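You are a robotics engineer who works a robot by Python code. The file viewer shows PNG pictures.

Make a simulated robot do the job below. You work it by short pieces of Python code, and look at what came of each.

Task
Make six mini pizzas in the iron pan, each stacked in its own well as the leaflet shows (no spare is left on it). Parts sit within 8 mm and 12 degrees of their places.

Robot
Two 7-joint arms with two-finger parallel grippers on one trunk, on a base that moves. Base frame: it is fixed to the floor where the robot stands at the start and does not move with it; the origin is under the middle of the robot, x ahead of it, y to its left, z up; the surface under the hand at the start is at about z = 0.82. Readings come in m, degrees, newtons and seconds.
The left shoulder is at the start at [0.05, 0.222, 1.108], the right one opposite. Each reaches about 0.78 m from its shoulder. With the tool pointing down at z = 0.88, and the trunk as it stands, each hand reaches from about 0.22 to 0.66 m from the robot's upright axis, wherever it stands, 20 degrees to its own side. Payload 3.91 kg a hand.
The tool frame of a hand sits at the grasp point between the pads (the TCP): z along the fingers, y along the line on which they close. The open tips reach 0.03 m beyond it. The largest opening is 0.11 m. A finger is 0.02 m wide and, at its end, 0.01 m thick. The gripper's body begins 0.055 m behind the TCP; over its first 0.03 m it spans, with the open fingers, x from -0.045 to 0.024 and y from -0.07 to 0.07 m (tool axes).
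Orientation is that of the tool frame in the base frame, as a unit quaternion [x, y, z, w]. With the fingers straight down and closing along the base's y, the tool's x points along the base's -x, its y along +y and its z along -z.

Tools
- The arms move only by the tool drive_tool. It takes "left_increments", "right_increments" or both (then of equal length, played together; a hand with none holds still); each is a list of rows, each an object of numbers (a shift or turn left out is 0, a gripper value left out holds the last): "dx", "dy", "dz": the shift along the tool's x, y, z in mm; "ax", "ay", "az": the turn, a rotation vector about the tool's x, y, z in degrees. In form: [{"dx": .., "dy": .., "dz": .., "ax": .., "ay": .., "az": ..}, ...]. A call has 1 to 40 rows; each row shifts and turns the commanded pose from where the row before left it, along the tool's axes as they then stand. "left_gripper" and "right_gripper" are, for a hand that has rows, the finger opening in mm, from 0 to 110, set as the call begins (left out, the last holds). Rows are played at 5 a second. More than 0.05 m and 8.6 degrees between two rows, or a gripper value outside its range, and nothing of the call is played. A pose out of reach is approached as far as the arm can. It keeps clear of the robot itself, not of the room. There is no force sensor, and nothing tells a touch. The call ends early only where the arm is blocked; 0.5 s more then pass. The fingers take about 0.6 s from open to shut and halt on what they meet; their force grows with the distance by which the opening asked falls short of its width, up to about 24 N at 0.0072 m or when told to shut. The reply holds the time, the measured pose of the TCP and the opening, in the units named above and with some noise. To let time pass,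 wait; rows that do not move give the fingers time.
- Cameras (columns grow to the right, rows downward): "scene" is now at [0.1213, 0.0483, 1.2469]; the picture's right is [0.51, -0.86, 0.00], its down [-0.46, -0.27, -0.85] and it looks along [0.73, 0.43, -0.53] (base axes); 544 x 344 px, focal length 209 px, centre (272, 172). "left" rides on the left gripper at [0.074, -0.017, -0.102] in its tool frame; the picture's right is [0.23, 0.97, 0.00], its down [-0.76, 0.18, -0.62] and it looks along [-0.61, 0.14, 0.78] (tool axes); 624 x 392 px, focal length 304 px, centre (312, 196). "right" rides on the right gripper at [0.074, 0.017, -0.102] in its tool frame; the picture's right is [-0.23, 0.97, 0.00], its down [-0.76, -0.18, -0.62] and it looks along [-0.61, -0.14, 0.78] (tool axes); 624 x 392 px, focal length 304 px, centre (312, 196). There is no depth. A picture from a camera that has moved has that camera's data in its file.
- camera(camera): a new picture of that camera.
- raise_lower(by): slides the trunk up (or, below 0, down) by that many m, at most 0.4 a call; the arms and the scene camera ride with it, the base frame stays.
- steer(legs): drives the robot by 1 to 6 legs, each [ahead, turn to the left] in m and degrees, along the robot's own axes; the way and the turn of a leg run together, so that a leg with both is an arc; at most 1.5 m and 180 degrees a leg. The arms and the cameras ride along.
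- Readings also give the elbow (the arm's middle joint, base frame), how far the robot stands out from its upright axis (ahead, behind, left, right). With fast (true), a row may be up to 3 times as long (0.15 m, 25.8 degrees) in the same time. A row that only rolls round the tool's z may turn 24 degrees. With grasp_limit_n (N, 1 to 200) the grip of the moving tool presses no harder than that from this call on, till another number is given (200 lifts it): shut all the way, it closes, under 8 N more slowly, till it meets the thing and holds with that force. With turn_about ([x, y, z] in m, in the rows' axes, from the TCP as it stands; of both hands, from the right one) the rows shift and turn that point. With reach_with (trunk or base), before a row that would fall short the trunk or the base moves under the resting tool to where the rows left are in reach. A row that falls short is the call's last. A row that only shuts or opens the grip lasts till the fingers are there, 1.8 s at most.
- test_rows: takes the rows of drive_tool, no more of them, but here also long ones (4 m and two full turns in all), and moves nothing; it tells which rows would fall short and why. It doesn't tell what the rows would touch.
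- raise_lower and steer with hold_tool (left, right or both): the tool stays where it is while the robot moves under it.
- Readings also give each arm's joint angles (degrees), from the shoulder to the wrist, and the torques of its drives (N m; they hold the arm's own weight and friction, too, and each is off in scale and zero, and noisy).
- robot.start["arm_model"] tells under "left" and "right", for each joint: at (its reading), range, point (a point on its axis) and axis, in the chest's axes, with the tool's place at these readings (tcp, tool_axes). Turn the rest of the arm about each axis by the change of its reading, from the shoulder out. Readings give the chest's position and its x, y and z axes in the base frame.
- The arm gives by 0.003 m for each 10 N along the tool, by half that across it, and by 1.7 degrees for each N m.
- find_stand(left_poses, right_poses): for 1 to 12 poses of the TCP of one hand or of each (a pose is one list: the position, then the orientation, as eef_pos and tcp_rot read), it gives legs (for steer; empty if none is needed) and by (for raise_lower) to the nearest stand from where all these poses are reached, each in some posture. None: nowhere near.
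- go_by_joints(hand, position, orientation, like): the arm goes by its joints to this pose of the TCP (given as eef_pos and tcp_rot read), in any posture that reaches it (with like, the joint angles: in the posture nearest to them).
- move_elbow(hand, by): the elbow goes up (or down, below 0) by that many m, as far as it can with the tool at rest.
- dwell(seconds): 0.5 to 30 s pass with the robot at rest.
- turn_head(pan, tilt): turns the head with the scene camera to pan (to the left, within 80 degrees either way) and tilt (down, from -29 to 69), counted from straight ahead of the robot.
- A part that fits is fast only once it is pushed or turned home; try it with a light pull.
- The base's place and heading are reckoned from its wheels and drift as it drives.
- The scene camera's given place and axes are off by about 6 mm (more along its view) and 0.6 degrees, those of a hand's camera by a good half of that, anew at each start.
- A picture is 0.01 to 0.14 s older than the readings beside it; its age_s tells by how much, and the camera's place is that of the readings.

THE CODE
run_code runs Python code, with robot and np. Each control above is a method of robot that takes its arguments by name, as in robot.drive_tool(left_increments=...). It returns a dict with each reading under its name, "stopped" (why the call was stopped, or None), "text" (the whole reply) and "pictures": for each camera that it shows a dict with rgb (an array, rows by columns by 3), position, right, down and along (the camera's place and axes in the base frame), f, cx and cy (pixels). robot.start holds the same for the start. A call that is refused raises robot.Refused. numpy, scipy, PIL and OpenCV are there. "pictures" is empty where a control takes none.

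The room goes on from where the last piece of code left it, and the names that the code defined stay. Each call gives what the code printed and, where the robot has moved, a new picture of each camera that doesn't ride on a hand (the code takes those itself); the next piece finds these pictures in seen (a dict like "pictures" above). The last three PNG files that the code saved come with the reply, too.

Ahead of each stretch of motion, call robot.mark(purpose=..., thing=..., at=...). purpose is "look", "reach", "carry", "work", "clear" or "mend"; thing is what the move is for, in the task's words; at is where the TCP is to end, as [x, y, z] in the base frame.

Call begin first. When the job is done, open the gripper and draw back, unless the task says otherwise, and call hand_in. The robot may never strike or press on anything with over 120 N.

Request:
begin()

```text
The code runs in /workdir/runs/start0.
time_s: 0.0
left_eef_pos: [0.268, 0.3929, 1.1455]
left_tcp_rot: [0.0, 1.0, 0.0, 0.0]
left_gripper_width: 0.11
left_joint angles: [24.9, 118.1, 4.2, 112.5, 126.9, -106.1, 22.6]
left_joint torques: [2.65, 8.01, 4.41, -2.6, 0.08, 0.06, 0.06]
left_elbow: [0.0085, 0.4832, 1.2456]
right_eef_pos: [0.4522, 0.0364, 1.0356]
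right_tcp_rot: [0.0, 1.0, 0.0, 0.0]
right_gripper_width: 0.1099
right_joint angles: [87.9, 0.1, -63.0, 73.8, 79.7, -115.2, 71.0]
right_joint torques: [13.64, 0.09, 5.11, 1.48, -0.01, 0.02, -0.08]
right_elbow: [0.3485, -0.2024, 1.1068]
trunk travel left (down, up): [-0.35, 0.132]
robot x, y, heading: [-0.0003, 0.0019, -0.0]
stands out: [0.497, 0.293, 0.555, 0.293]
chest position: [-0.0005, -0.0006, 1.1083]
chest axes: [[1.0, 0.0, 0.0], [0.0, 1.0, 0.0], [0.0, 0.0, 1.0]]
head pan, tilt: [30.7, 32.0]
at 0 s; pictures: scene
```

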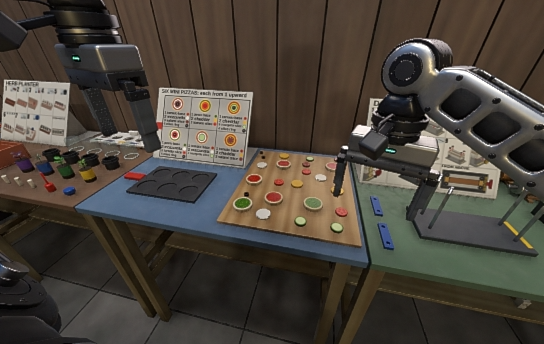

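```python
from PIL import Image
import pprint
print({k:v for k,v in robot.start.items() if k not in('pictures','text')})
def save(p,name,scale=1,crop=None):
    im=Image.fromarray(np.asarray(p['rgb']).astype(np.uint8))
    if crop: im=im.crop(crop)
    if scale!=1: im=im.resize((int(im.width*scale),int(im.height*scale)),Image.LANCZOS)
    im.save(name)
P0={}
for c in ['scene','left','right']:
    r=robot.camera(camera=c)
    P0[c]=r['pictures'][c]
    print(c,{k:v for k,v in P0[c].items() if k!='rgb'})
save(P0['scene'],'s.png',3)
save(P0['left'],'l.png',2)
save(P0['right'],'r.png',2)
```

```text
{'stopped': None, 'time_s': 0.0, 'left_eef_pos': [0.268, 0.3929, 1.1455], 'left_tcp_rot': [0.0, 1.0, 0.0, 0.0], 'left_gripper_width': 0.11, 'left_joint angles': [24.9, 118.1, 4.2, 112.5, 126.9, -106.1, 22.6], 'left_joint torques': [2.65, 8.01, 4.41, -2.6, 0.08, 0.06, 0.06], 'left_elbow': [0.0085, 0.4832, 1.2456], 'right_eef_pos': [0.4522, 0.0364, 1.0356], 'right_tcp_rot': [0.0, 1.0, 0.0, 0.0], 'right_gripper_width': 0.1099, 'right_joint angles': [87.9, 0.1, -63.0, 73.8, 79.7, -115.2, 71.0], 'right_joint torques': [13.64, 0.09, 5.11, 1.48, -0.01, 0.02, -0.08], 'right_elbow': [0.3485, -0.2024, 1.1068], 'trunk travel left (down, up)': [-0.35, 0.132], 'robot x, y, heading': [-0.0003, 0.0019, -0.0], 'stands out': [0.497, 0.293, 0.555, 0.293], 'chest position': [-0.0005, -0.0006, 1.1083], 'chest axes': [[1.0, 0.0, 0.0], [0.0, 1.0, 0.0], [0.0, 0.0, 1.0]], 'head pan, tilt': [30.7, 32.0], 'arm_model': {'left': {'at': [24.87, 118.11, 4.19, 112.51, 126.95, -106.13, 22.61], 'range': [[-66.0, 170.0], [-23.0, 147.0], [-147.0, 147.0], [2.0, 144.0], [-164.0, 164.0], [-115.0, 115.0], [-172.0, 172.0]], 'point': [[0.05, 0.1578, 0.0], [0.05, 0.2222, 0.0], [0.0323, 0.301, 0.0382], [0.0086, 0.4841, 0.1368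], [0.0934, 0.466, 0.1739], [0.267, 0.3937, 0.2283], [0.267, 0.3937, 0.1733]], 'axis': [[0.0, -1.0, 0.0], [0.9073, 0.0, 0.4206], [0.1981, -0.8821, -0.4274], [0.4362, 0.4699, -0.7674], [-0.8867, 0.3694, -0.2778], [-0.3845, -0.9231, -0.0005], [-0.0002, -0.0004, 1.0]], 'slides': [False, False, False, False, False, False, False], 'tcp': [0.2671, 0.3938, 0.0383], 'tool_axes': [[-1.0, 0.0, -0.0002], [0.0, 1.0, 0.0004], [0.0002, 0.0004, -1.0]]}, 'right': {'at': [87.91, 0.07, -63.02, 73.82, 79.73, -115.16, 70.96], 'range': [[-66.0, 170.0], [-23.0, 147.0], [-147.0, 147.0], [2.0, 144.0], [-164.0, 164.0], [-115.0, 115.0], [-172.0, 172.0]], 'point': [[0.05, -0.1578, 0.0], [0.05, -0.2222, 0.0], [0.1392, -0.2223, -0.0033], [0.3478, -0.2048, -0.0018], [0.3941, -0.1309, 0.0342], [0.4519, 0.0366, 0.1174], [0.4519, 0.0366, 0.0624]], 'axis': [[0.0, -1.0, 0.0], [-0.0365, 0.0, -0.9993], [0.9993, -0.0012, -0.0365], [0.032, -0.4537, 0.8906], [0.2954, 0.8555, 0.4252], [0.9452, -0.3264, 0.0], [0.0, 0.0, -1.0]], 'slides': [False, False, False, False, False, False, False], 'tcp': [0.4519, 0.0366, -0.0726], 'tool_axes': [[-1.0, 0.0001, 0.0], [0.0001, 1.0, 0.0], [0.0, 0.0, -1.0]]}}}
scene {'position': array([0.1213, 0.0483, 1.2469]), 'right': array([ 0.511 , -0.8596,  0.    ]), 'down': array([-0.4558, -0.271 , -0.8478]), 'along': array([ 0.7288,  0.4333, -0.5302]), 'f': 208.6, 'cx': 272.0, 'cy': 172.0, 'age_s': 0.104}
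left {'position': array([0.1934, 0.3768, 1.2472]), 'right': array([-0.227 ,  0.9738,  0.0019]), 'down': array([0.7616, 0.1763, 0.6237]), 'along': array([ 0.607 ,  0.1429, -0.7818]), 'f': 304.3, 'cx': 312.0, 'cy': 196.0, 'age_s': 0.104}
right {'position': array([0.3792, 0.0538, 1.1379]), 'right': array([2.272e-01, 9.738e-01, 8.000e-04]), 'down': array([ 0.762 , -0.1783,  0.6226]), 'along': array([ 0.6065, -0.1408, -0.7826]), 'f': 304.3, 'cx': 312.0, 'cy': 196.0, 'age_s': 0.088}
at 0 s; pictures: s.png, l.png, r.png
```

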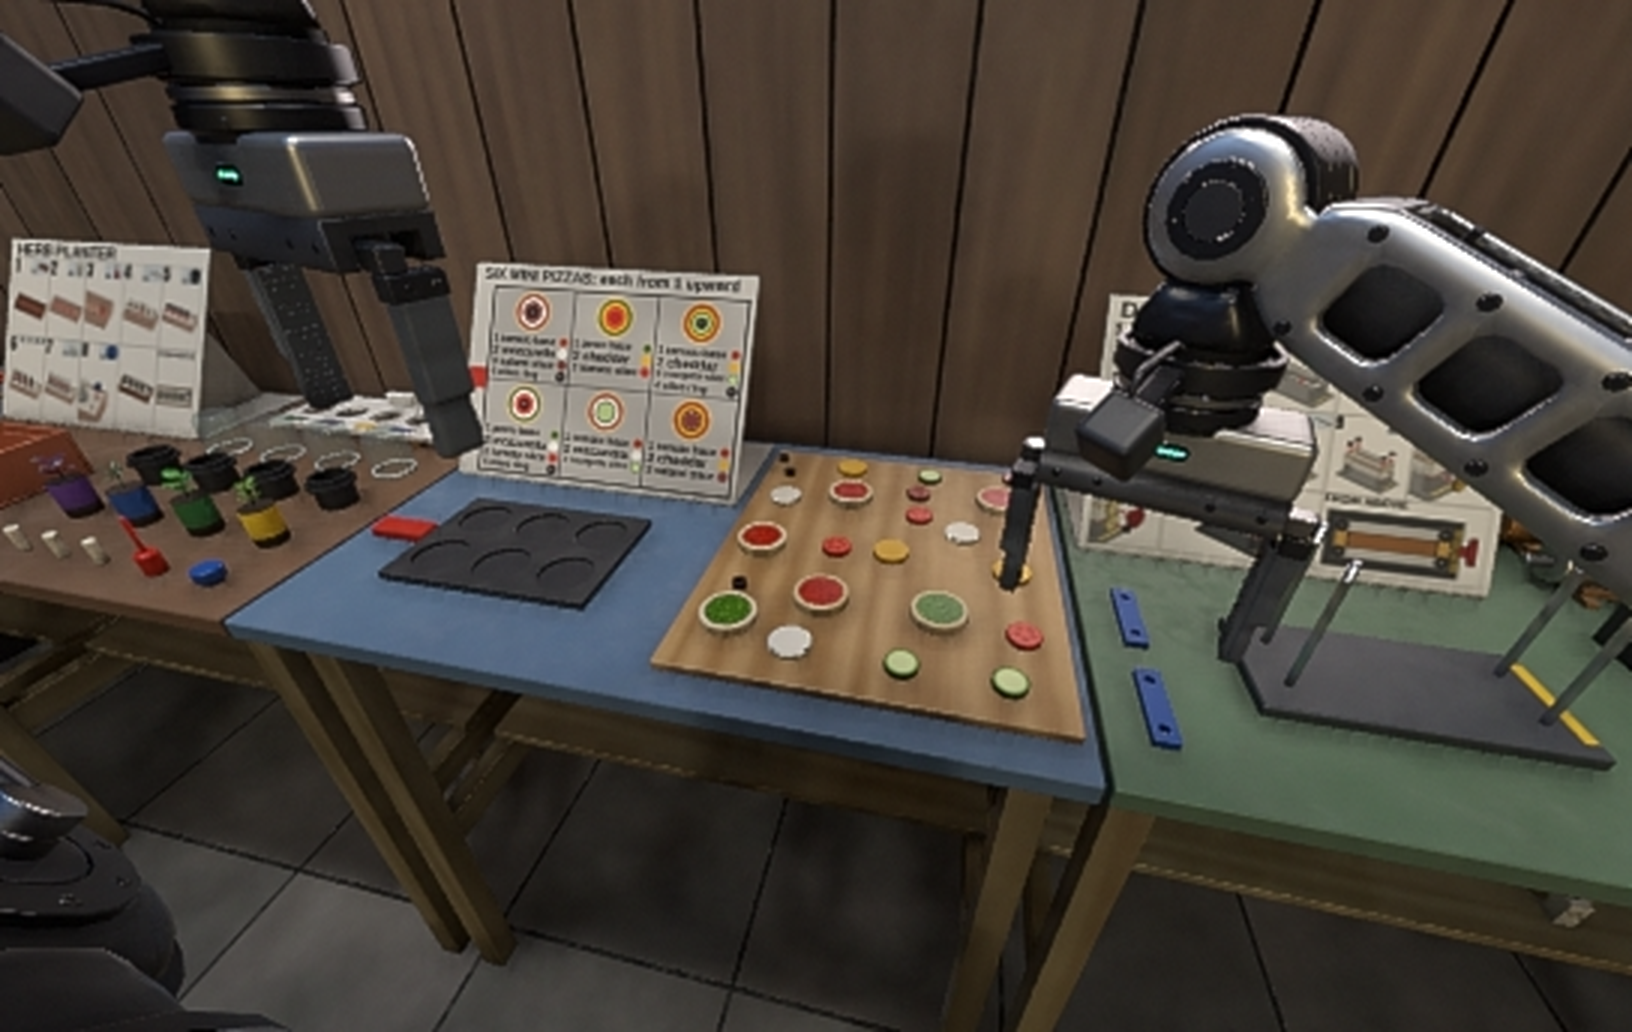

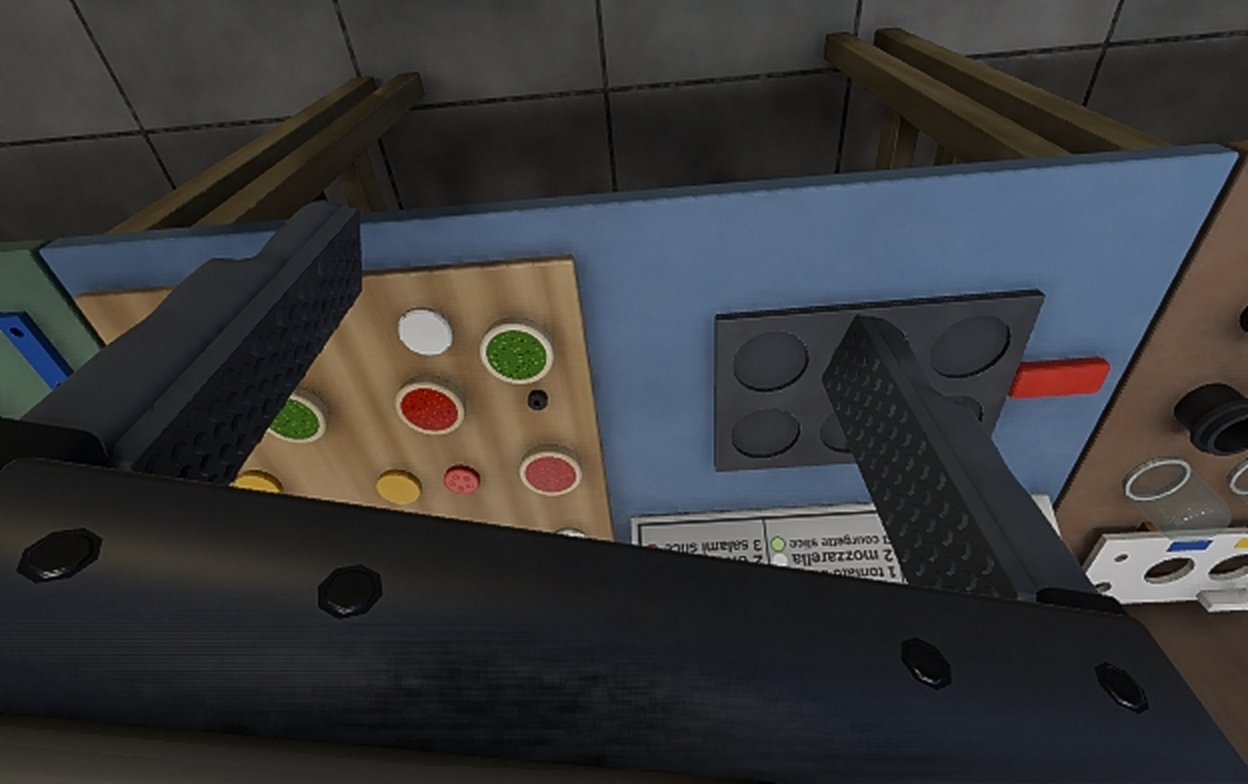

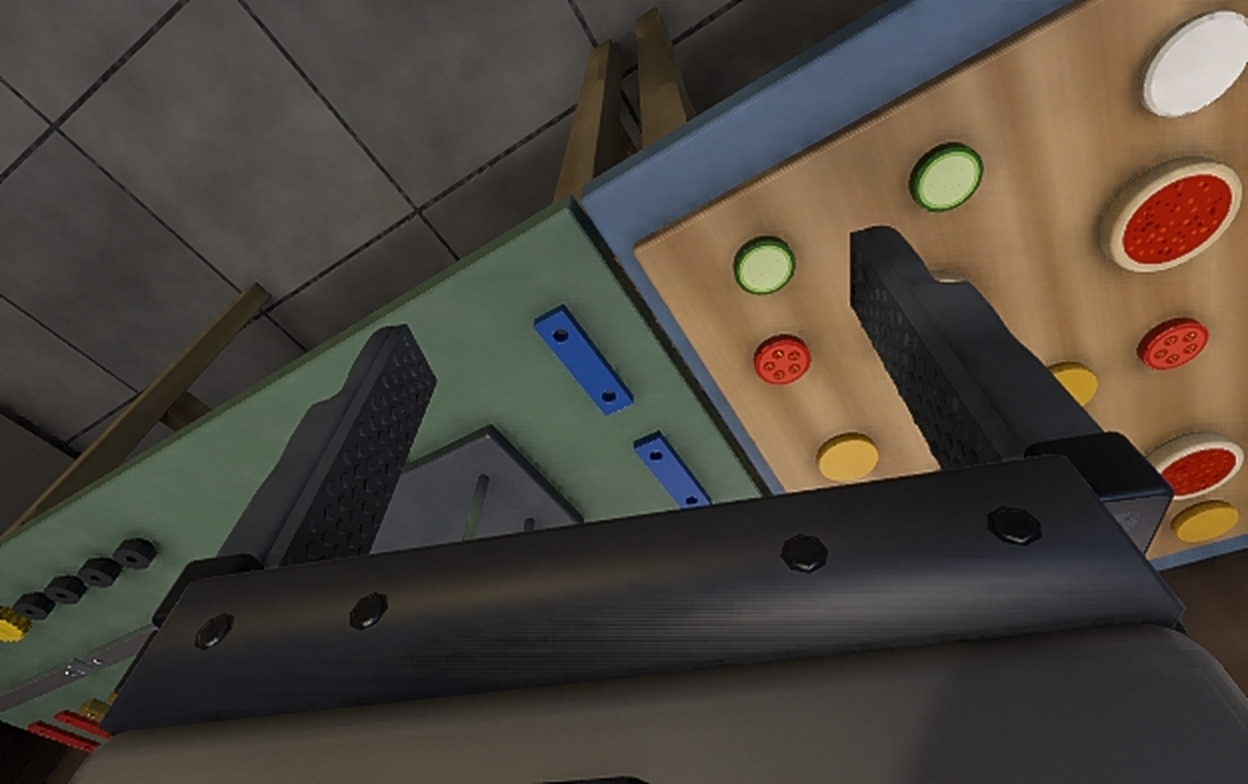

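```python
import cv2
def shot(c,n=1):
    ps=[robot.camera(camera=c)['pictures'][c] for i in range(n)]
    p=dict(ps[-1]); p['rgb']=np.mean([np.asarray(q['rgb'],float) for q in ps],0)
    return p
def ray(p,u,v):
    d=np.asarray(p['along'])+np.asarray(p['right'])*(u-p['cx'])/p['f']+np.asarray(p['down'])*(v-p['cy'])/p['f']
    return d/np.linalg.norm(d)
def onz(p,u,v,z):
    d=ray(p,u,v); o=np.asarray(p['position']); return o+d*(z-o[2])/d[2]
def proj(p,X):
    X=np.asarray(X,float)-np.asarray(p['position'])
    w=X@np.asarray(p['along'])
    return np.stack([p['cx']+p['f']*(X@np.asarray(p['right']))/w,p['cy']+p['f']*(X@np.asarray(p['down']))/w],-1)
def ortho(p,z,x0,x1,y0,y1,res=0.001):
    xs=np.arange(x1,x0,-res); ys=np.arange(y1,y0,-res)
    X,Y=np.meshgrid(xs,ys,indexing='ij')
    uv=proj(p,np.stack([X,Y,np.full_like(X,z)],-1)).astype(np.float32)
    return cv2.remap(np.asarray(p['rgb'],np.float32),uv[...,0]-0.5,uv[...,1]-0.5,cv2.INTER_CUBIC).clip(0,255).astype(np.uint8)
S=shot('scene',8)
save(S,'leaf.png',12,(150,82,260,172))
save(S,'board.png',8,(210,140,370,255))
Image.fromarray(ortho(S,0.83,0.35,1.0,-0.1,0.9,0.0007)).save('o.png')
```

```text
at 0 s; pictures: leaf.png, board.png, o.png
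```

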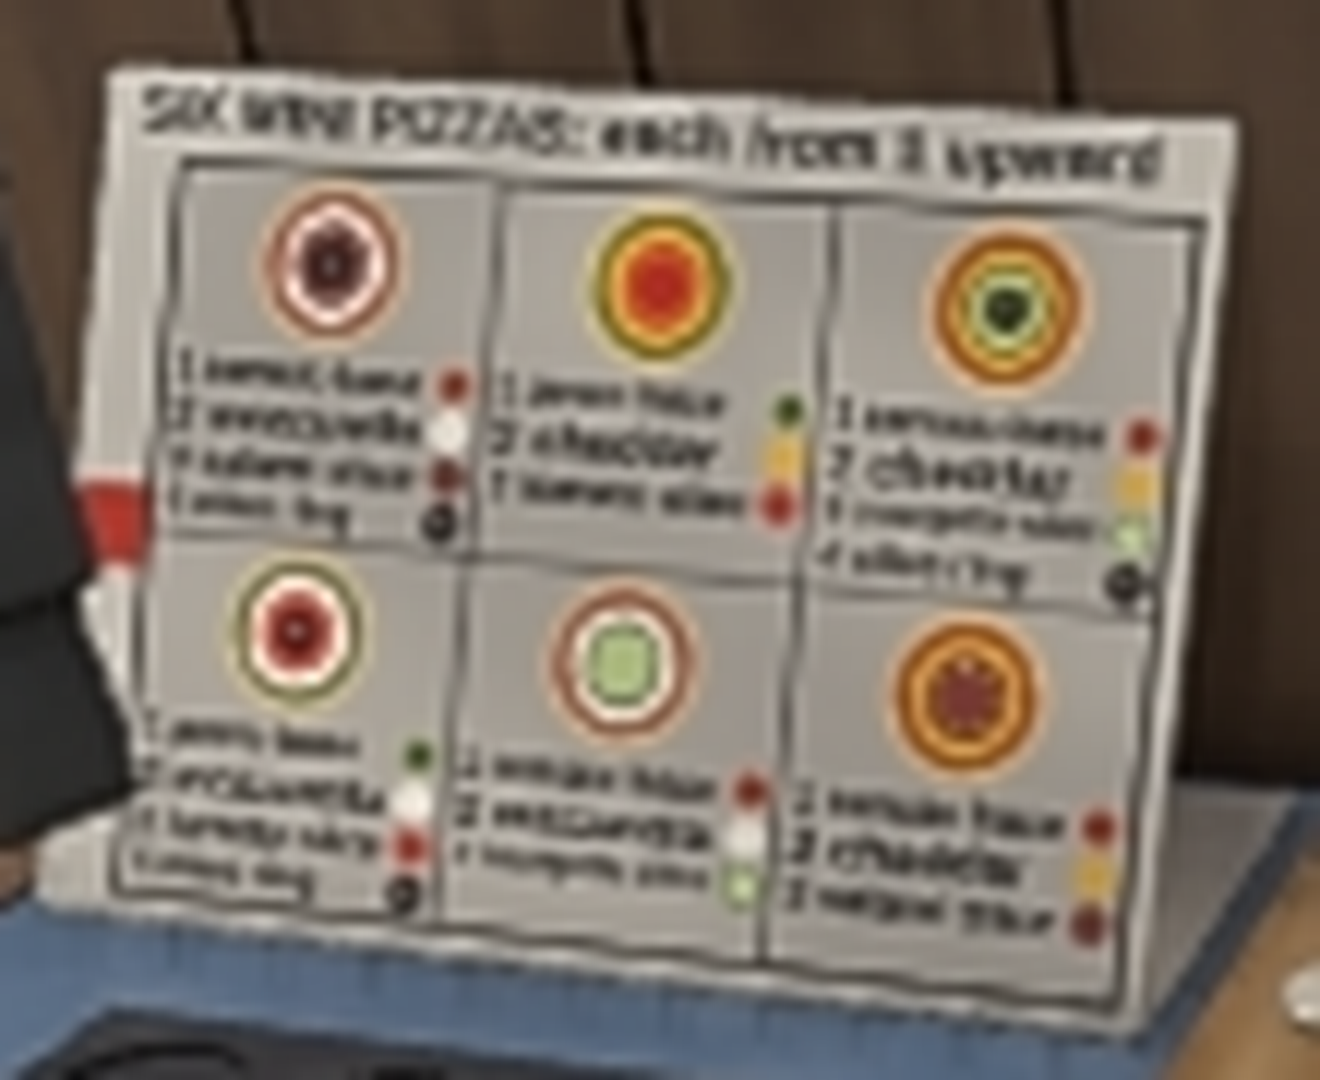

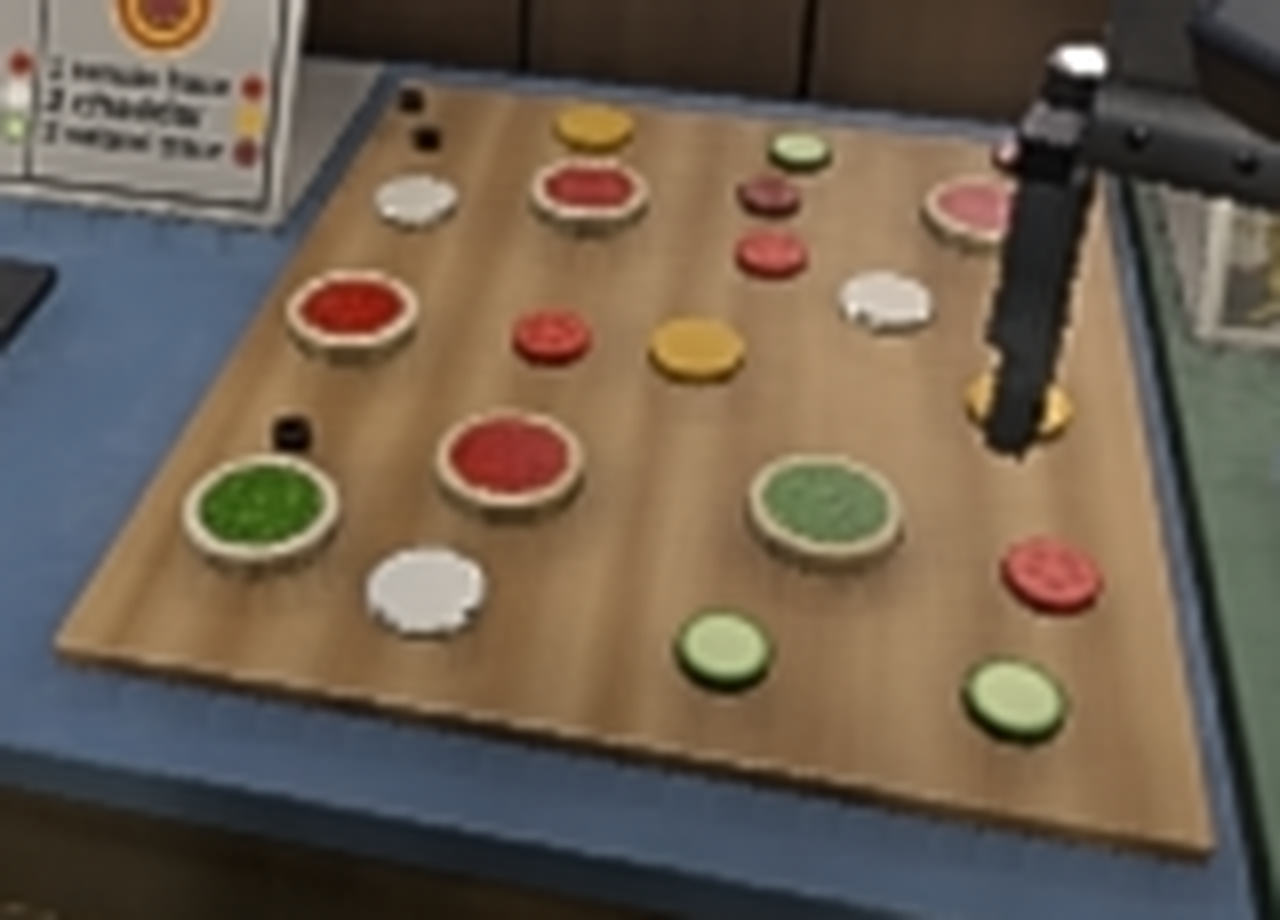

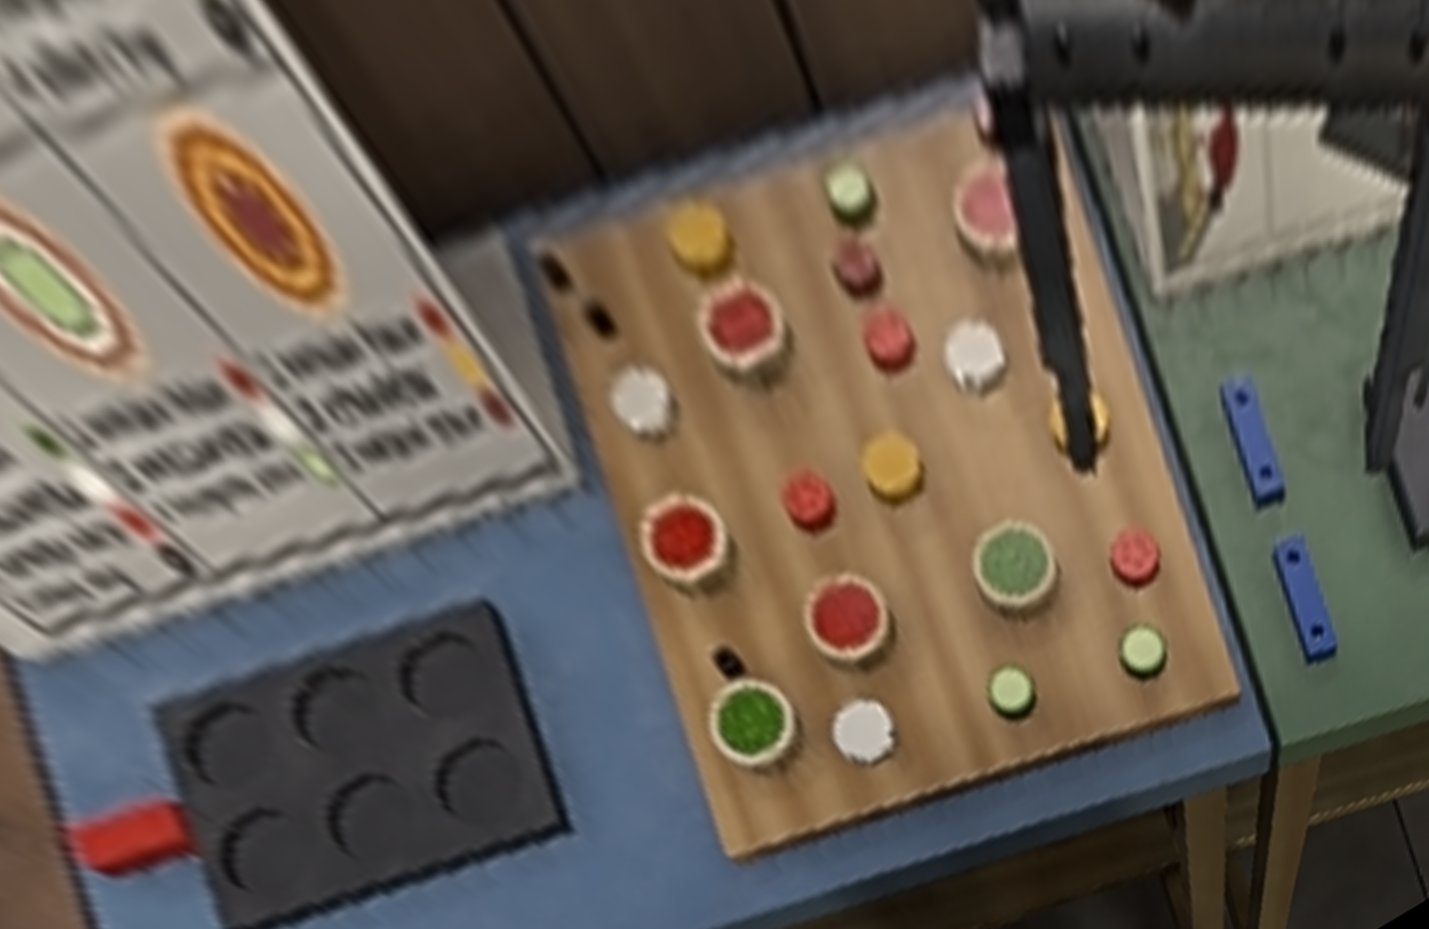

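```python
from scipy.spatial.transform import Rotation as Rot
from scipy.optimize import least_squares
AM=robot.start['arm_model']
def fk(h,q,full=False):
    m=AM[h]; R=np.eye(3); t=np.zeros(3); pts=[]
    for i in range(7):
        p=np.array(m['point'][i]); a=np.array(m['axis'][i]); a=a/np.linalg.norm(a)
        pts.append(R@p+t)
        Ri=Rot.from_rotvec(a*np.radians(q[i]-m['at'][i])).as_matrix()
        t=R@(p-Ri@p)+t; R=R@Ri
    pos=R@np.array(m['tcp'])+t; Rt=R@np.array(m['tool_axes']).T
    return (pos,Rt,np.array(pts)) if full else (pos,Rt)
for h in ['left','right']:
    pos,R,pts=fk(h,[0,0,0,0,0,0,0],True); print(h,pos.round(3),R.round(2),pts.round(3),sep='\n')
# table frame
def px(u,v,z): return onz(S,u,v,z)
for n,(u,v) in dict(tabL=(227/3,624/3),tabR=(1104/3,788/3),bNL=(210+58/8,140+645/8),bNR=(210+1215/8,140+845/8),bFL=(210+405/8,140+82/8),tabFL=(210+385/8,140+66/8)).items():
    print(n,px(u,v,0.82).round(3),px(u,v,0.83).round(3))
im=np.asarray(S['rgb']); im=(255*(im/255)**0.55).clip(0,255)
save(dict(rgb=im),'under.png',4,(60,190,420,344))
L=shot('left',6); R_=shot('right',6)
save(dict(rgb=(255*(L['rgb']/255)**0.55)),'l.png',2)
```

```text
left
[ 0.05   0.222 -0.776]
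[[-1.  0.  0.]
 [ 0.  1. -0.]
 [-0. -0. -1.]]
[[ 0.05   0.158  0.   ]
 [ 0.05   0.222  0.   ]
 [ 0.05   0.222 -0.089]
 [ 0.07   0.222 -0.298]
 [ 0.05   0.222 -0.39 ]
 [ 0.05   0.222 -0.586]
 [ 0.05   0.222 -0.641]]
right
[ 0.05  -0.222 -0.776]
[[-1. -0. -0.]
 [-0.  1.  0.]
 [ 0.  0. -1.]]
[[ 0.05  -0.158  0.   ]
 [ 0.05  -0.222  0.   ]
 [ 0.05  -0.222 -0.089]
 [ 0.07  -0.222 -0.298]
 [ 0.05  -0.222 -0.39 ]
 [ 0.05  -0.222 -0.586]
 [ 0.05  -0.222 -0.641]]
tabL [0.228 0.803 0.82 ] [0.226 0.785 0.83 ]
tabR [0.485 0.01  0.82 ] [0.477 0.011 0.83 ]
bNL [0.408 0.398 0.82 ] [0.401 0.39  0.83 ]
bNR [0.527 0.031 0.82 ] [0.517 0.032 0.83 ]
bFL [0.845 0.54  0.82 ] [0.828 0.528 0.83 ]
tabFL [0.856 0.561 0.82 ] [0.839 0.549 0.83 ]
at 0 s; pictures: under.png, l.png
```

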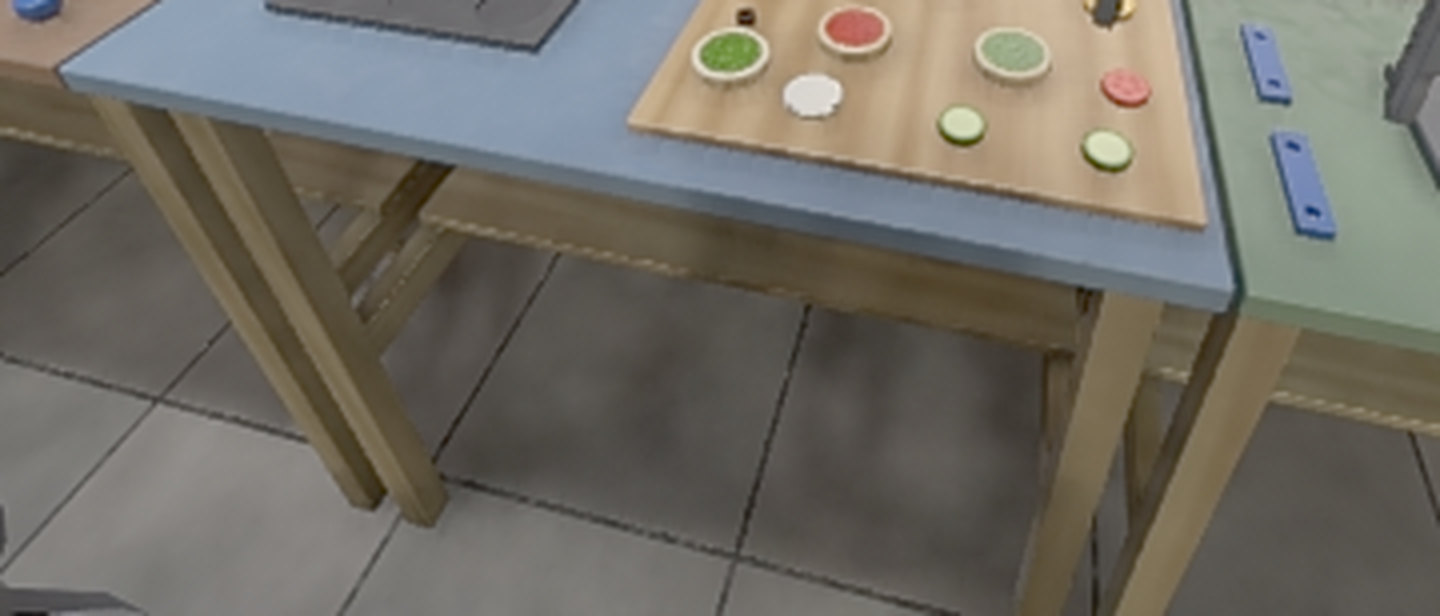

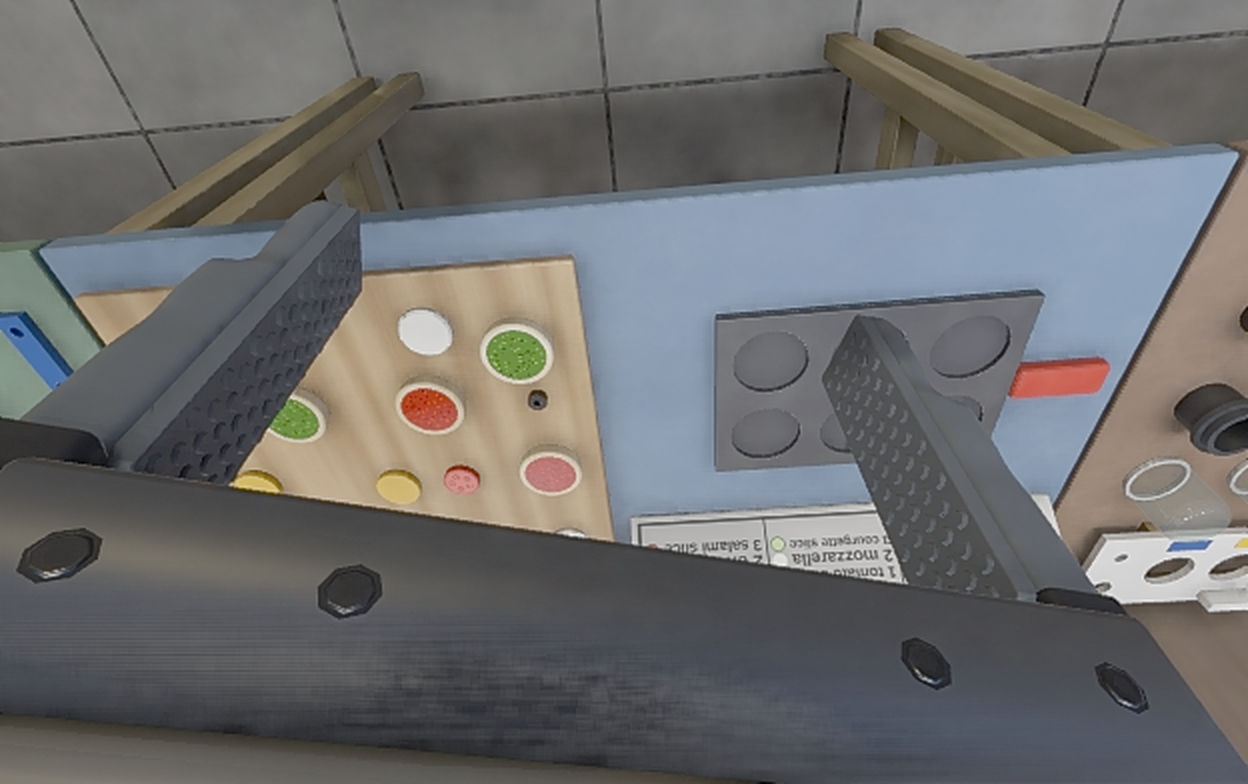

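```python
def tri(obs):
    A=np.zeros((3,3)); b=np.zeros(3)
    for p,u,v in obs:
        d=ray(p,u,v); M=np.eye(3)-np.outer(d,d); A+=M; b+=M@np.asarray(p['position'])
    X=np.linalg.solve(A,b)
    return X,[ (proj(p,X)-[u,v]).round(1) for p,u,v in obs]
def sb(u,v): return (S,210+u/8,140+v/8)
def l2(u,v): return (L,u/2,v/2)
def r2(u,v): return (R_,u/2,v/2)
for n,o in dict(
 mozz=[sb(426,587),l2(425,331),r2(1198,65)],
 tb=[sb(510,456),l2(430,408),r2(1175,215)],
 ts=[sb(552,333),l2(462,480),r2(1175,345)],
 pesto=[sb(261,506),l2(516,354)],
 cour=[sb(723,646),r2(947,178)],
 cour2=[sb(1015,694),r2(764,267)],
 bNL=[sb(58,645),l2(574,259)],
 bNR=[sb(1215,845),l2(76,297),r2(634,247)],
 tabR=[(S,1104/3,786/3),l2(41,250),r2(583,194)],
 tabL=[(S,227/3,624/3),l2(1238,153)],
 panNR=[(S,584/3,603/3),l2(716,319)],
 panNL=[(S,380/3,571/3),l2(1045,295)],
 panFR=[(S,651/3,518/3),l2(715,470)],
 ).items():
    X,e=tri(o); print(n,X.round(4),e)
TH=np.radians(18.0); nU=np.array([np.cos(TH),np.sin(TH),0]); nV=np.array([-np.sin(TH),np.cos(TH),0])
def uv(X): return np.array([X@nU,X@nV,X[2]])
foot=onz(S,166.3,318.8,0); print('footL',foot,uv(foot))
print('foot by L',uv(onz(L,835/2,42/2,0)),uv(onz(L,410/2,85/2,0)), uv(onz(R_,605/2,50/2,0)))
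for z in [0.15,0.2,0.25,0.3,0.35]:
    print(z,uv(onz(S,153.7,276.3,z)).round(3),uv(onz(S,165,245,z)).round(3),uv(onz(S,60+1070/4,190+345/4,z)).round(3))
```

```text
mozz [0.4844 0.2867 0.841 ] [array([ 1.8, -0.6]), array([1.8, 0.4]), array([ 2.4, -5.5])]
tb [0.5548 0.2942 0.8481] [array([ 1.6, -0.7]), array([ 1.4, -1.1]), array([ 2.6, -2.4])]
ts [0.6461 0.3257 0.8406] [array([ 1.6, -0.9]), array([ 1.3, -1.3]), array([ 2.3, -2.3])]
pesto [0.4784 0.3576 0.8523] [array([ 0.5, -0.8]), array([ 0.6, -1.7])]
cour [0.5255 0.1948 0.8203] [array([0.4, 0.4]), array([1.7, 0.2])]
cour2 [0.5531 0.0984 0.8233] [array([1.1, 0.6]), array([ 2.9, -0.4])]
bNL [0.4003 0.3879 0.8321] [array([ 0.1, -0.2]), array([ 0.1, -0.4])]
bNR [0.5116 0.0291 0.8418] [array([ 1.9, -1.1]), array([2. , 0.1]), array([ 0.6, -3.7])]
tabR [0.482  0.0086 0.8319] [array([ 1.8, -1.2]), array([2.4, 0.1]), array([-0.1, -3.9])]
tabL [0.2299 0.833  0.8036] [array([-1.1,  0.3]), array([-2. ,  1.4])]
panNR [0.4277 0.5078 0.83  ] [array([ 0. , -0.1]), array([-0. , -0.1])]
panNL [0.3542 0.7588 0.8208] [array([-0.5,  0.2]), array([-0.8,  0.8])]
panFR [0.583  0.5589 0.8355] [array([ 0.4, -0.7]), array([ 0.4, -1.5])]
footL [0.28629421 0.798717   0.        ] [0.5190991  0.67115523 0.        ]
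foot by L [0.5225465  0.66259407 0.        ] [ 0.52625272 -0.11958862  0.        ] [ 0.51882152 -0.1870237   0.        ]
0.15 [0.64  0.792 0.15 ] [0.837 0.866 0.15 ] [ 0.851 -0.142  0.15 ]
0.2 [0.617 0.756 0.2  ] [0.805 0.827 0.2  ] [ 0.819 -0.135  0.2  ]
0.25 [0.594 0.721 0.25 ] [0.773 0.788 0.25 ] [ 0.786 -0.129  0.25 ]
0.3 [0.57  0.685 0.3  ] [0.741 0.749 0.3  ] [ 0.753 -0.122  0.3  ]
0.35 [0.547 0.649 0.35 ] [0.708 0.709 0.35 ] [ 0.72  -0.115  0.35 ]
at 0 s; pictures: none, as the robot has not moved
```

```python
save(R_,'r.png',5,(350,0,624,280))
save(L,'l.png',5,(180,130,430,270))
save(S,'s.png',10,(115,150,235,215))
```

```text
at 0 s; pictures: r.png, l.png, s.png
```

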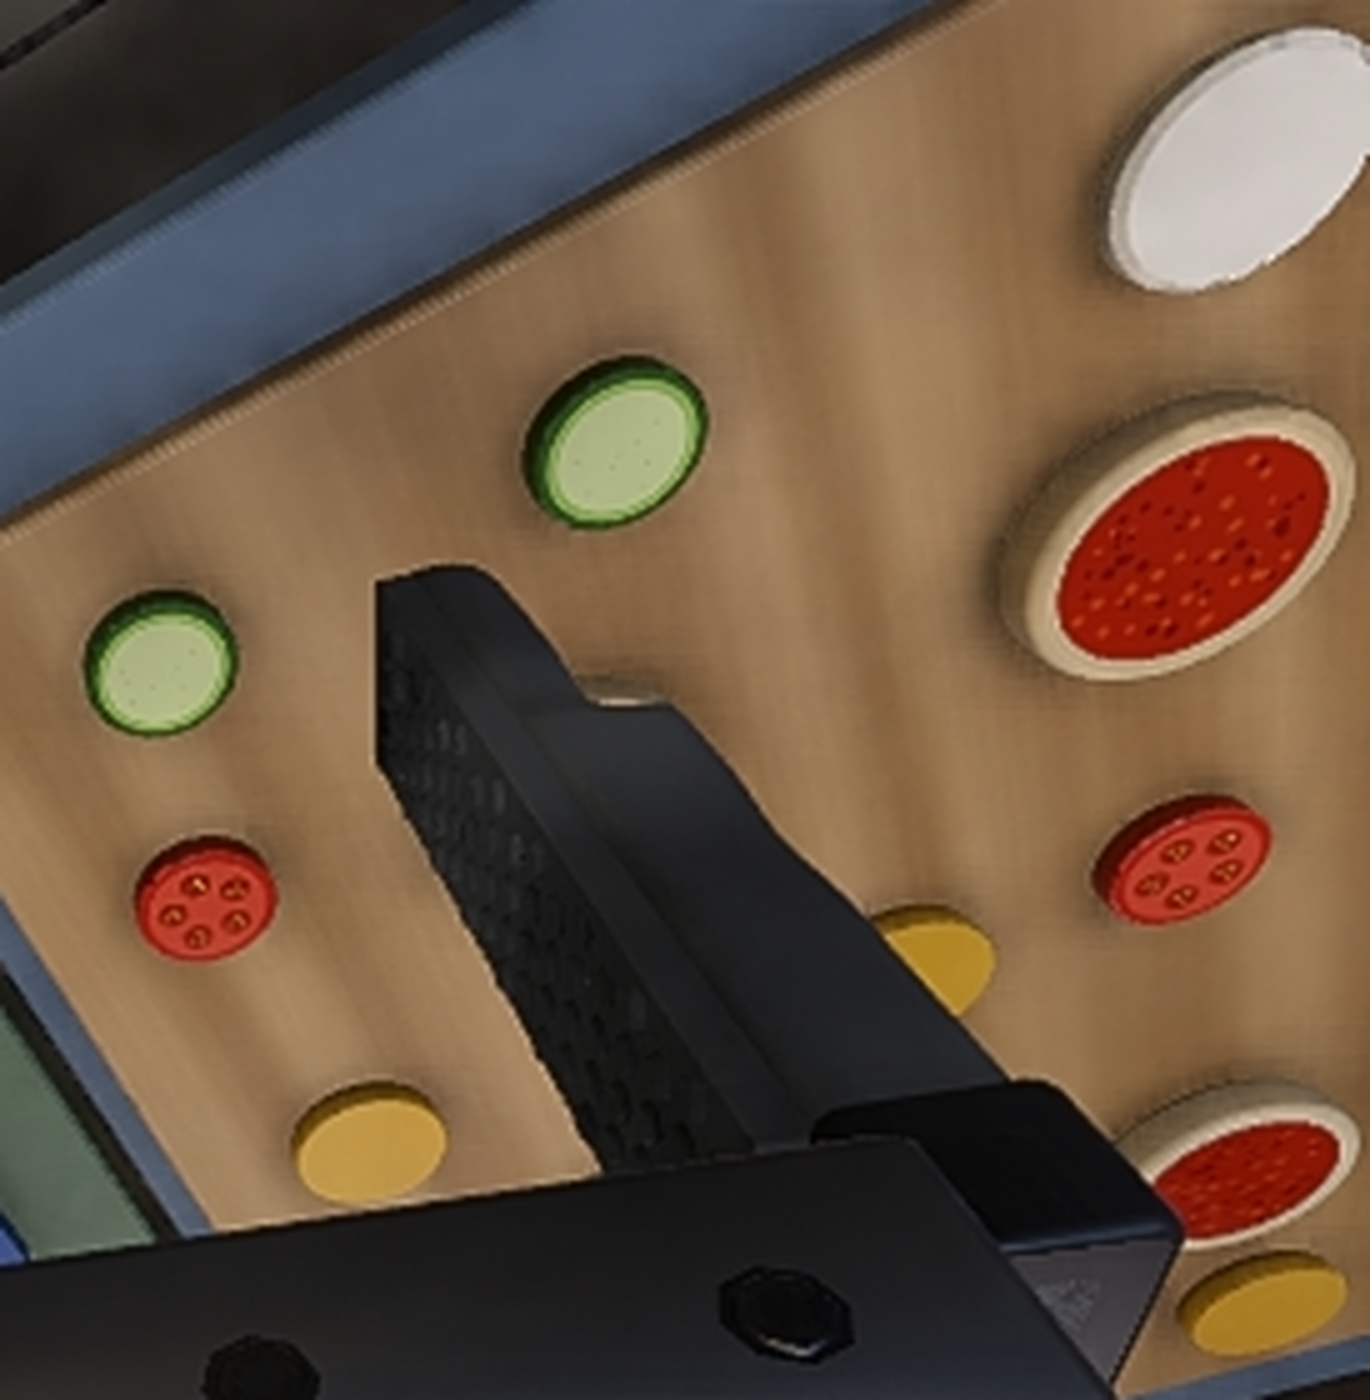

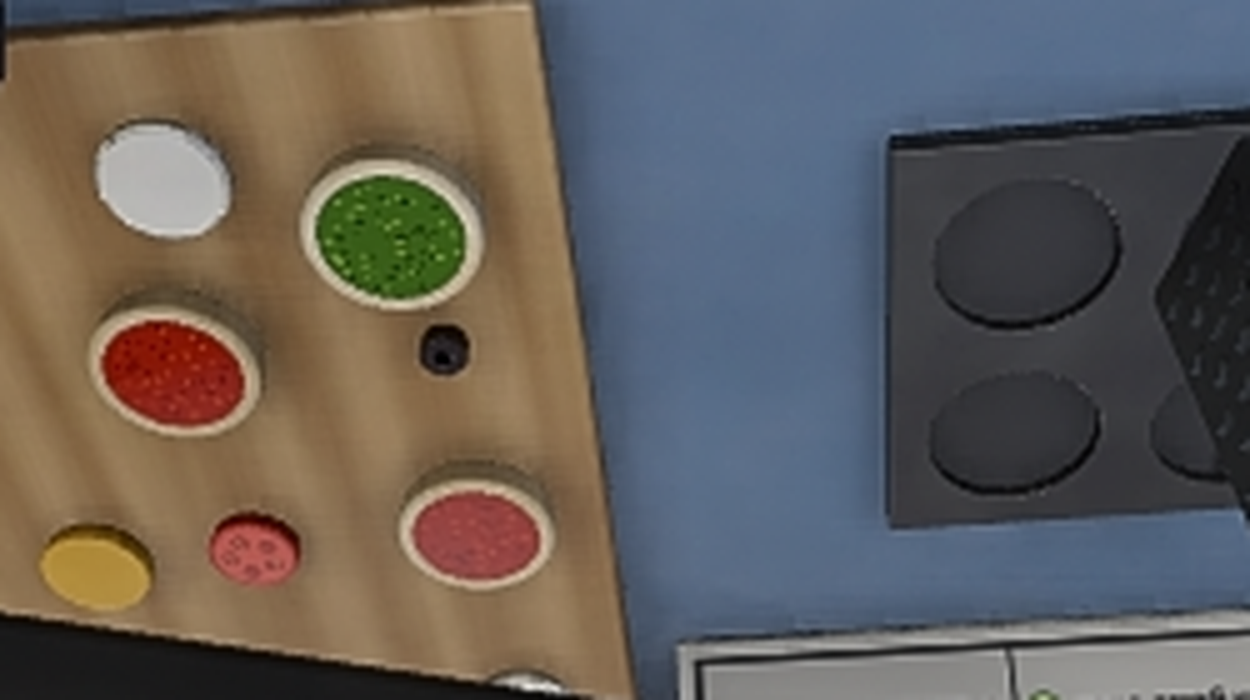

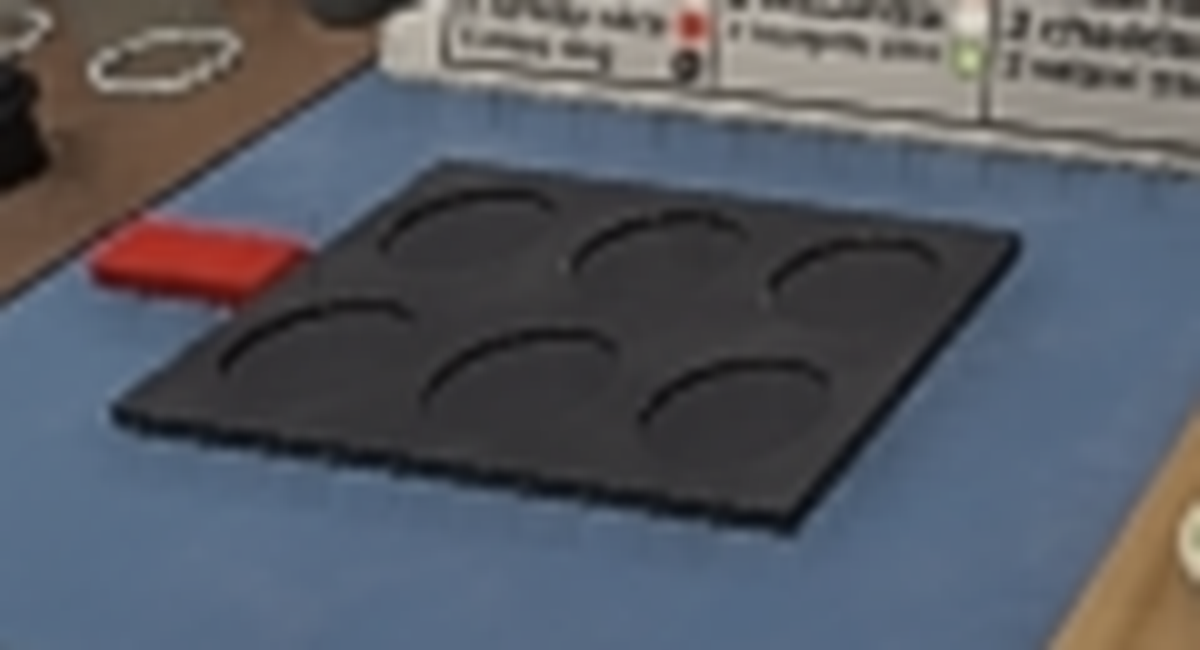

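```python
robot.mark(purpose='look',thing='room between the robot and the table',at=[0.4522,0.0364,1.0356])
r=robot.turn_head(pan=0,tilt=62)
print(r['text'])
S2=shot('scene',4)
print({k:v for k,v in S2.items() if k!='rgb'})
save(dict(rgb=(255*(S2['rgb']/255)**0.6)),'s.png',2.5)
```

```text
time_s: 1.4
left_eef_pos: [0.268, 0.3929, 1.1455]
left_tcp_rot: [0.0, 1.0, 0.0, 0.0]
left_gripper_width: 0.11
left_joint angles: [24.9, 118.1, 4.2, 112.5, 126.9, -106.1, 22.6]
left_joint torques: [2.49, 8.02, 4.33, -2.59, 0.09, 0.05, 0.07]
left_elbow: [0.0085, 0.4832, 1.2456]
right_eef_pos: [0.4522, 0.0364, 1.0356]
right_tcp_rot: [0.0, 1.0, 0.0, 0.0]
right_gripper_width: 0.1099
right_joint angles: [87.9, 0.1, -63.0, 73.8, 79.7, -115.2, 71.0]
right_joint torques: [13.66, 0.22, 4.95, 1.38, 0.01, 0.02, -0.11]
right_elbow: [0.3485, -0.2024, 1.1068]
trunk travel left (down, up): [-0.35, 0.132]
robot x, y, heading: [-0.0003, 0.0019, -0.0]
stands out: [0.497, 0.293, 0.555, 0.293]
chest position: [-0.0005, -0.0006, 1.1083]
chest axes: [[1.0, 0.0, 0.0], [0.0, 1.0, 0.0], [0.0, 0.0, 1.0]]
head pan, tilt: [0.0, 62.1]
{'position': array([0.107 , 0.    , 1.2036]), 'right': array([ 8.e-04, -1.e+00,  0.e+00]), 'down': array([-8.836e-01, -7.000e-04, -4.683e-01]), 'along': array([ 4.683e-01,  4.000e-04, -8.836e-01]), 'f': 208.6, 'cx': 272.0, 'cy': 172.0, 'age_s': 0.103}
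at 1 s; pictures: scene, s.png
```

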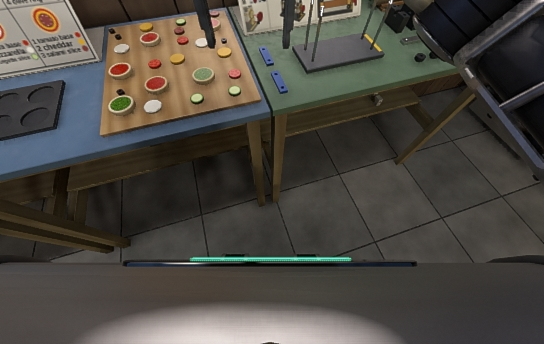

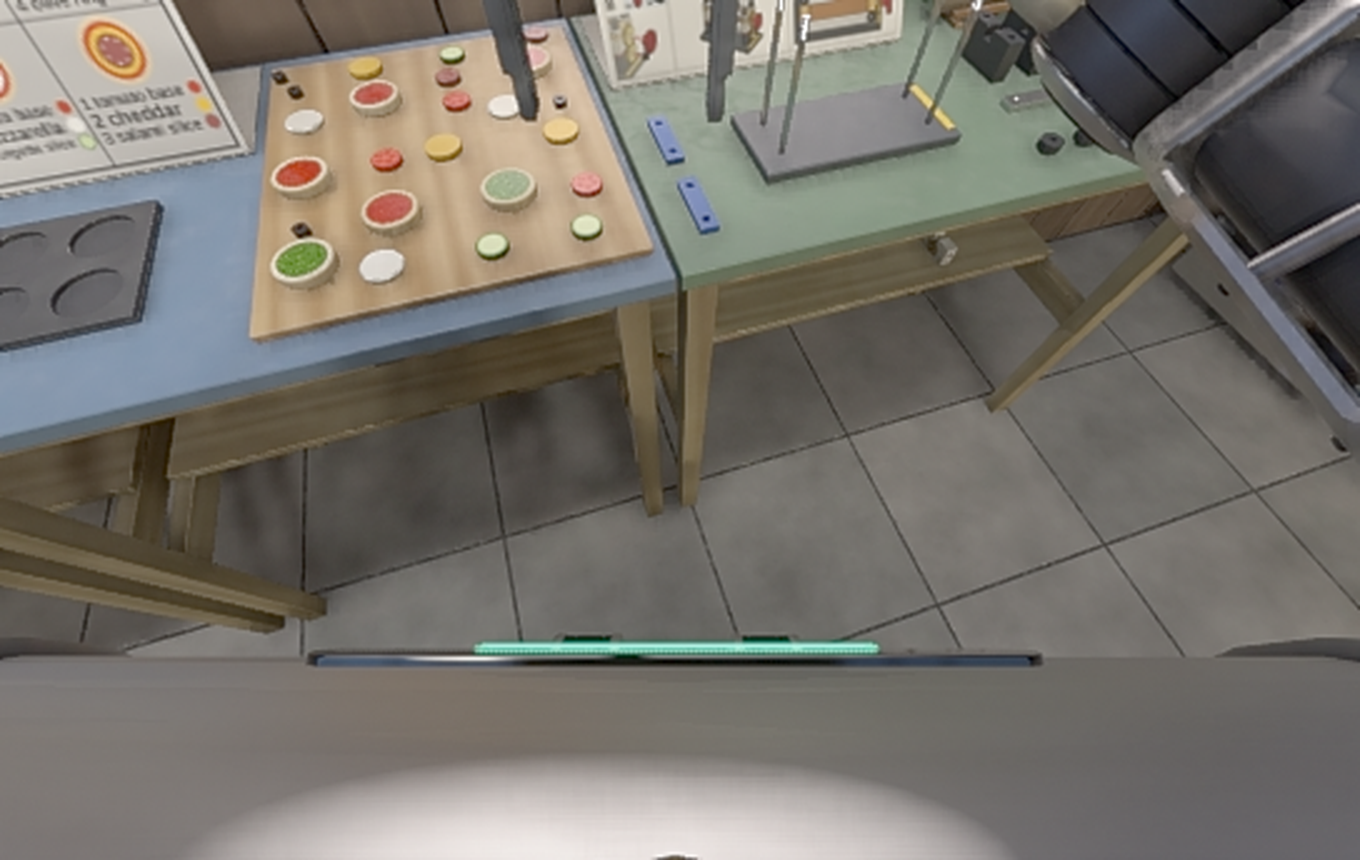

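```python
def axes_at(h,q):
    m=AM[h]; R=np.eye(3); out=[]
    for i in range(7):
        a=np.array(m['axis'][i]); a=a/np.linalg.norm(a); out.append(R@a)
        R=R@Rot.from_rotvec(a*np.radians(q[i]-m['at'][i])).as_matrix()
    return np.array(out)
print(axes_at('left',[0]*7).round(2)); print(axes_at('right',[0]*7).round(2))
def s25(u,v): return (S2,u/2.5,v/2.5)
PX=dict(ol1=(280,76),ol2=(295,91),ol3=(302,229),ol4=(560,100),mz1=(304,120),mz2=(381,265),mz3=(507,105),ch1=(366,66),ch2=(443,146),ch3=(560,129),
 tb1=(375,93),tb2=(300,173),tb3=(390,208),tb4=(528,57),pb1=(303,259),pb2=(508,185),ts1=(386,158),ts2=(457,100),ts3=(587,183),co1=(451,53),co2=(492,245),co3=(586,225),sa1=(448,75),sa2=(535,34))
PT={}
for k,(a,b) in PX.items():
    z=0.845 if k[:2] in('tb','pb') else 0.838
    PT[k]=uv(onz(S2,a/2.5,b/2.5,z)); print(k,PT[k].round(3))
for n,(a,b) in dict(C=(103,236),F=(87,291),edge1=(0,437),edge2=(675,278),leafBR=(250,153),wall1=(262,64),wall2=(567,20)).items(): print(n,uv(onz(S2,a/2.5,b/2.5,0.822)).round(3))
# leaflet top corner
print(tri([(S,150+1238/12,82+120/12),(S,150+1238/12,82+120/12+1e-3)]) if 0 else '')
for u in [0.8,0.85,0.9]:
    d=ray(S,150+1238/12,82+120/12); o=S['position']; t=(u-o@nU)/(d@nU); print('leaf top R',uv(o+t*d).round(3))
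print('leaf bottom R',uv(onz(S,150+1135/12,82+1035/12,0.82)))
q=[0,1,0,0]
def B(u,v,z): return u*nU+v*nV+np.array([0,0,z])
qq=(Rot.from_euler('z',18,degrees=True)*Rot.from_quat(q)).as_quat().tolist()
for ps in ([B(.937,-.094,.86),B(.922,.133,.86)],[B(.937,-.094,.86),B(.922,.133,.86),B(.682,.552,.87),B(.55,.023,.86)]):
    try:
        r=robot.find_stand(right_poses=[list(map(float,p))+qq for p in ps]); print(r['text'])
    except Exception as e: print('E',e)
```

```text
[[ 0. -1.  0.]
 [ 1.  0.  0.]
 [-0.  0.  1.]
 [-0. -1.  0.]
 [ 0.  0.  1.]
 [-0. -1.  0.]
 [-0.  0.  1.]]
[[ 0. -1.  0.]
 [-1.  0.  0.]
 [-0.  0. -1.]
 [-0. -1. -0.]
 [-0.  0. -1.]
 [ 0. -1. -0.]
 [-0.  0. -1.]]
ol1 [0.911 0.226 0.838]
ol2 [0.872 0.207 0.838]
ol3 [0.618 0.196 0.838]
ol4 [ 0.754 -0.094  0.838]
mz1 [0.807 0.196 0.838]
mz2 [0.543 0.123 0.838]
mz3 [ 0.764 -0.032  0.838]
ch1 [0.901 0.123 0.838]
ch2 [0.709 0.048 0.838]
ch3 [ 0.699 -0.082  0.838]
tb1 [0.823 0.113 0.845]
tb2 [0.697 0.195 0.845]
tb3 [0.613 0.108 0.845]
tb4 [ 0.845 -0.074  0.845]
pb1 [0.565 0.19  0.845]
pb2 [ 0.611 -0.011  0.845]
ts1 [0.707 0.11  0.838]
ts2 [0.792 0.023 0.838]
ts3 [ 0.598 -0.09   0.838]
co1 [0.899 0.018 0.838]
co2 [0.537 0.019 0.838]
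co3 [ 0.536 -0.075  0.838]
sa1 [0.849 0.027 0.838]
sa2 [ 0.912 -0.093  0.838]
C [0.693 0.401 0.822]
F [0.615 0.402 0.822]
edge1 [0.46  0.439 0.822]
edge2 [ 0.456 -0.143  0.822]
leafBR [0.791 0.265 0.822]
wall1 [0.984 0.261 0.822]
wall2 [ 0.97  -0.146  0.822]

leaf top R [0.8   0.221 1.11 ]
leaf top R [0.85  0.237 1.1  ]
leaf top R [0.9   0.253 1.09 ]
leaf bottom R [0.79959107 0.27139856 0.82      ]
legs: [[0.0, 53.1], [0.375, 0.0], [0.0, 6.9]]
by: -0.2
legs: [[0.0, 53.1], [0.375, 0.0], [0.0, 36.9]]
by: -0.2
at 1 s; pictures: scene
```

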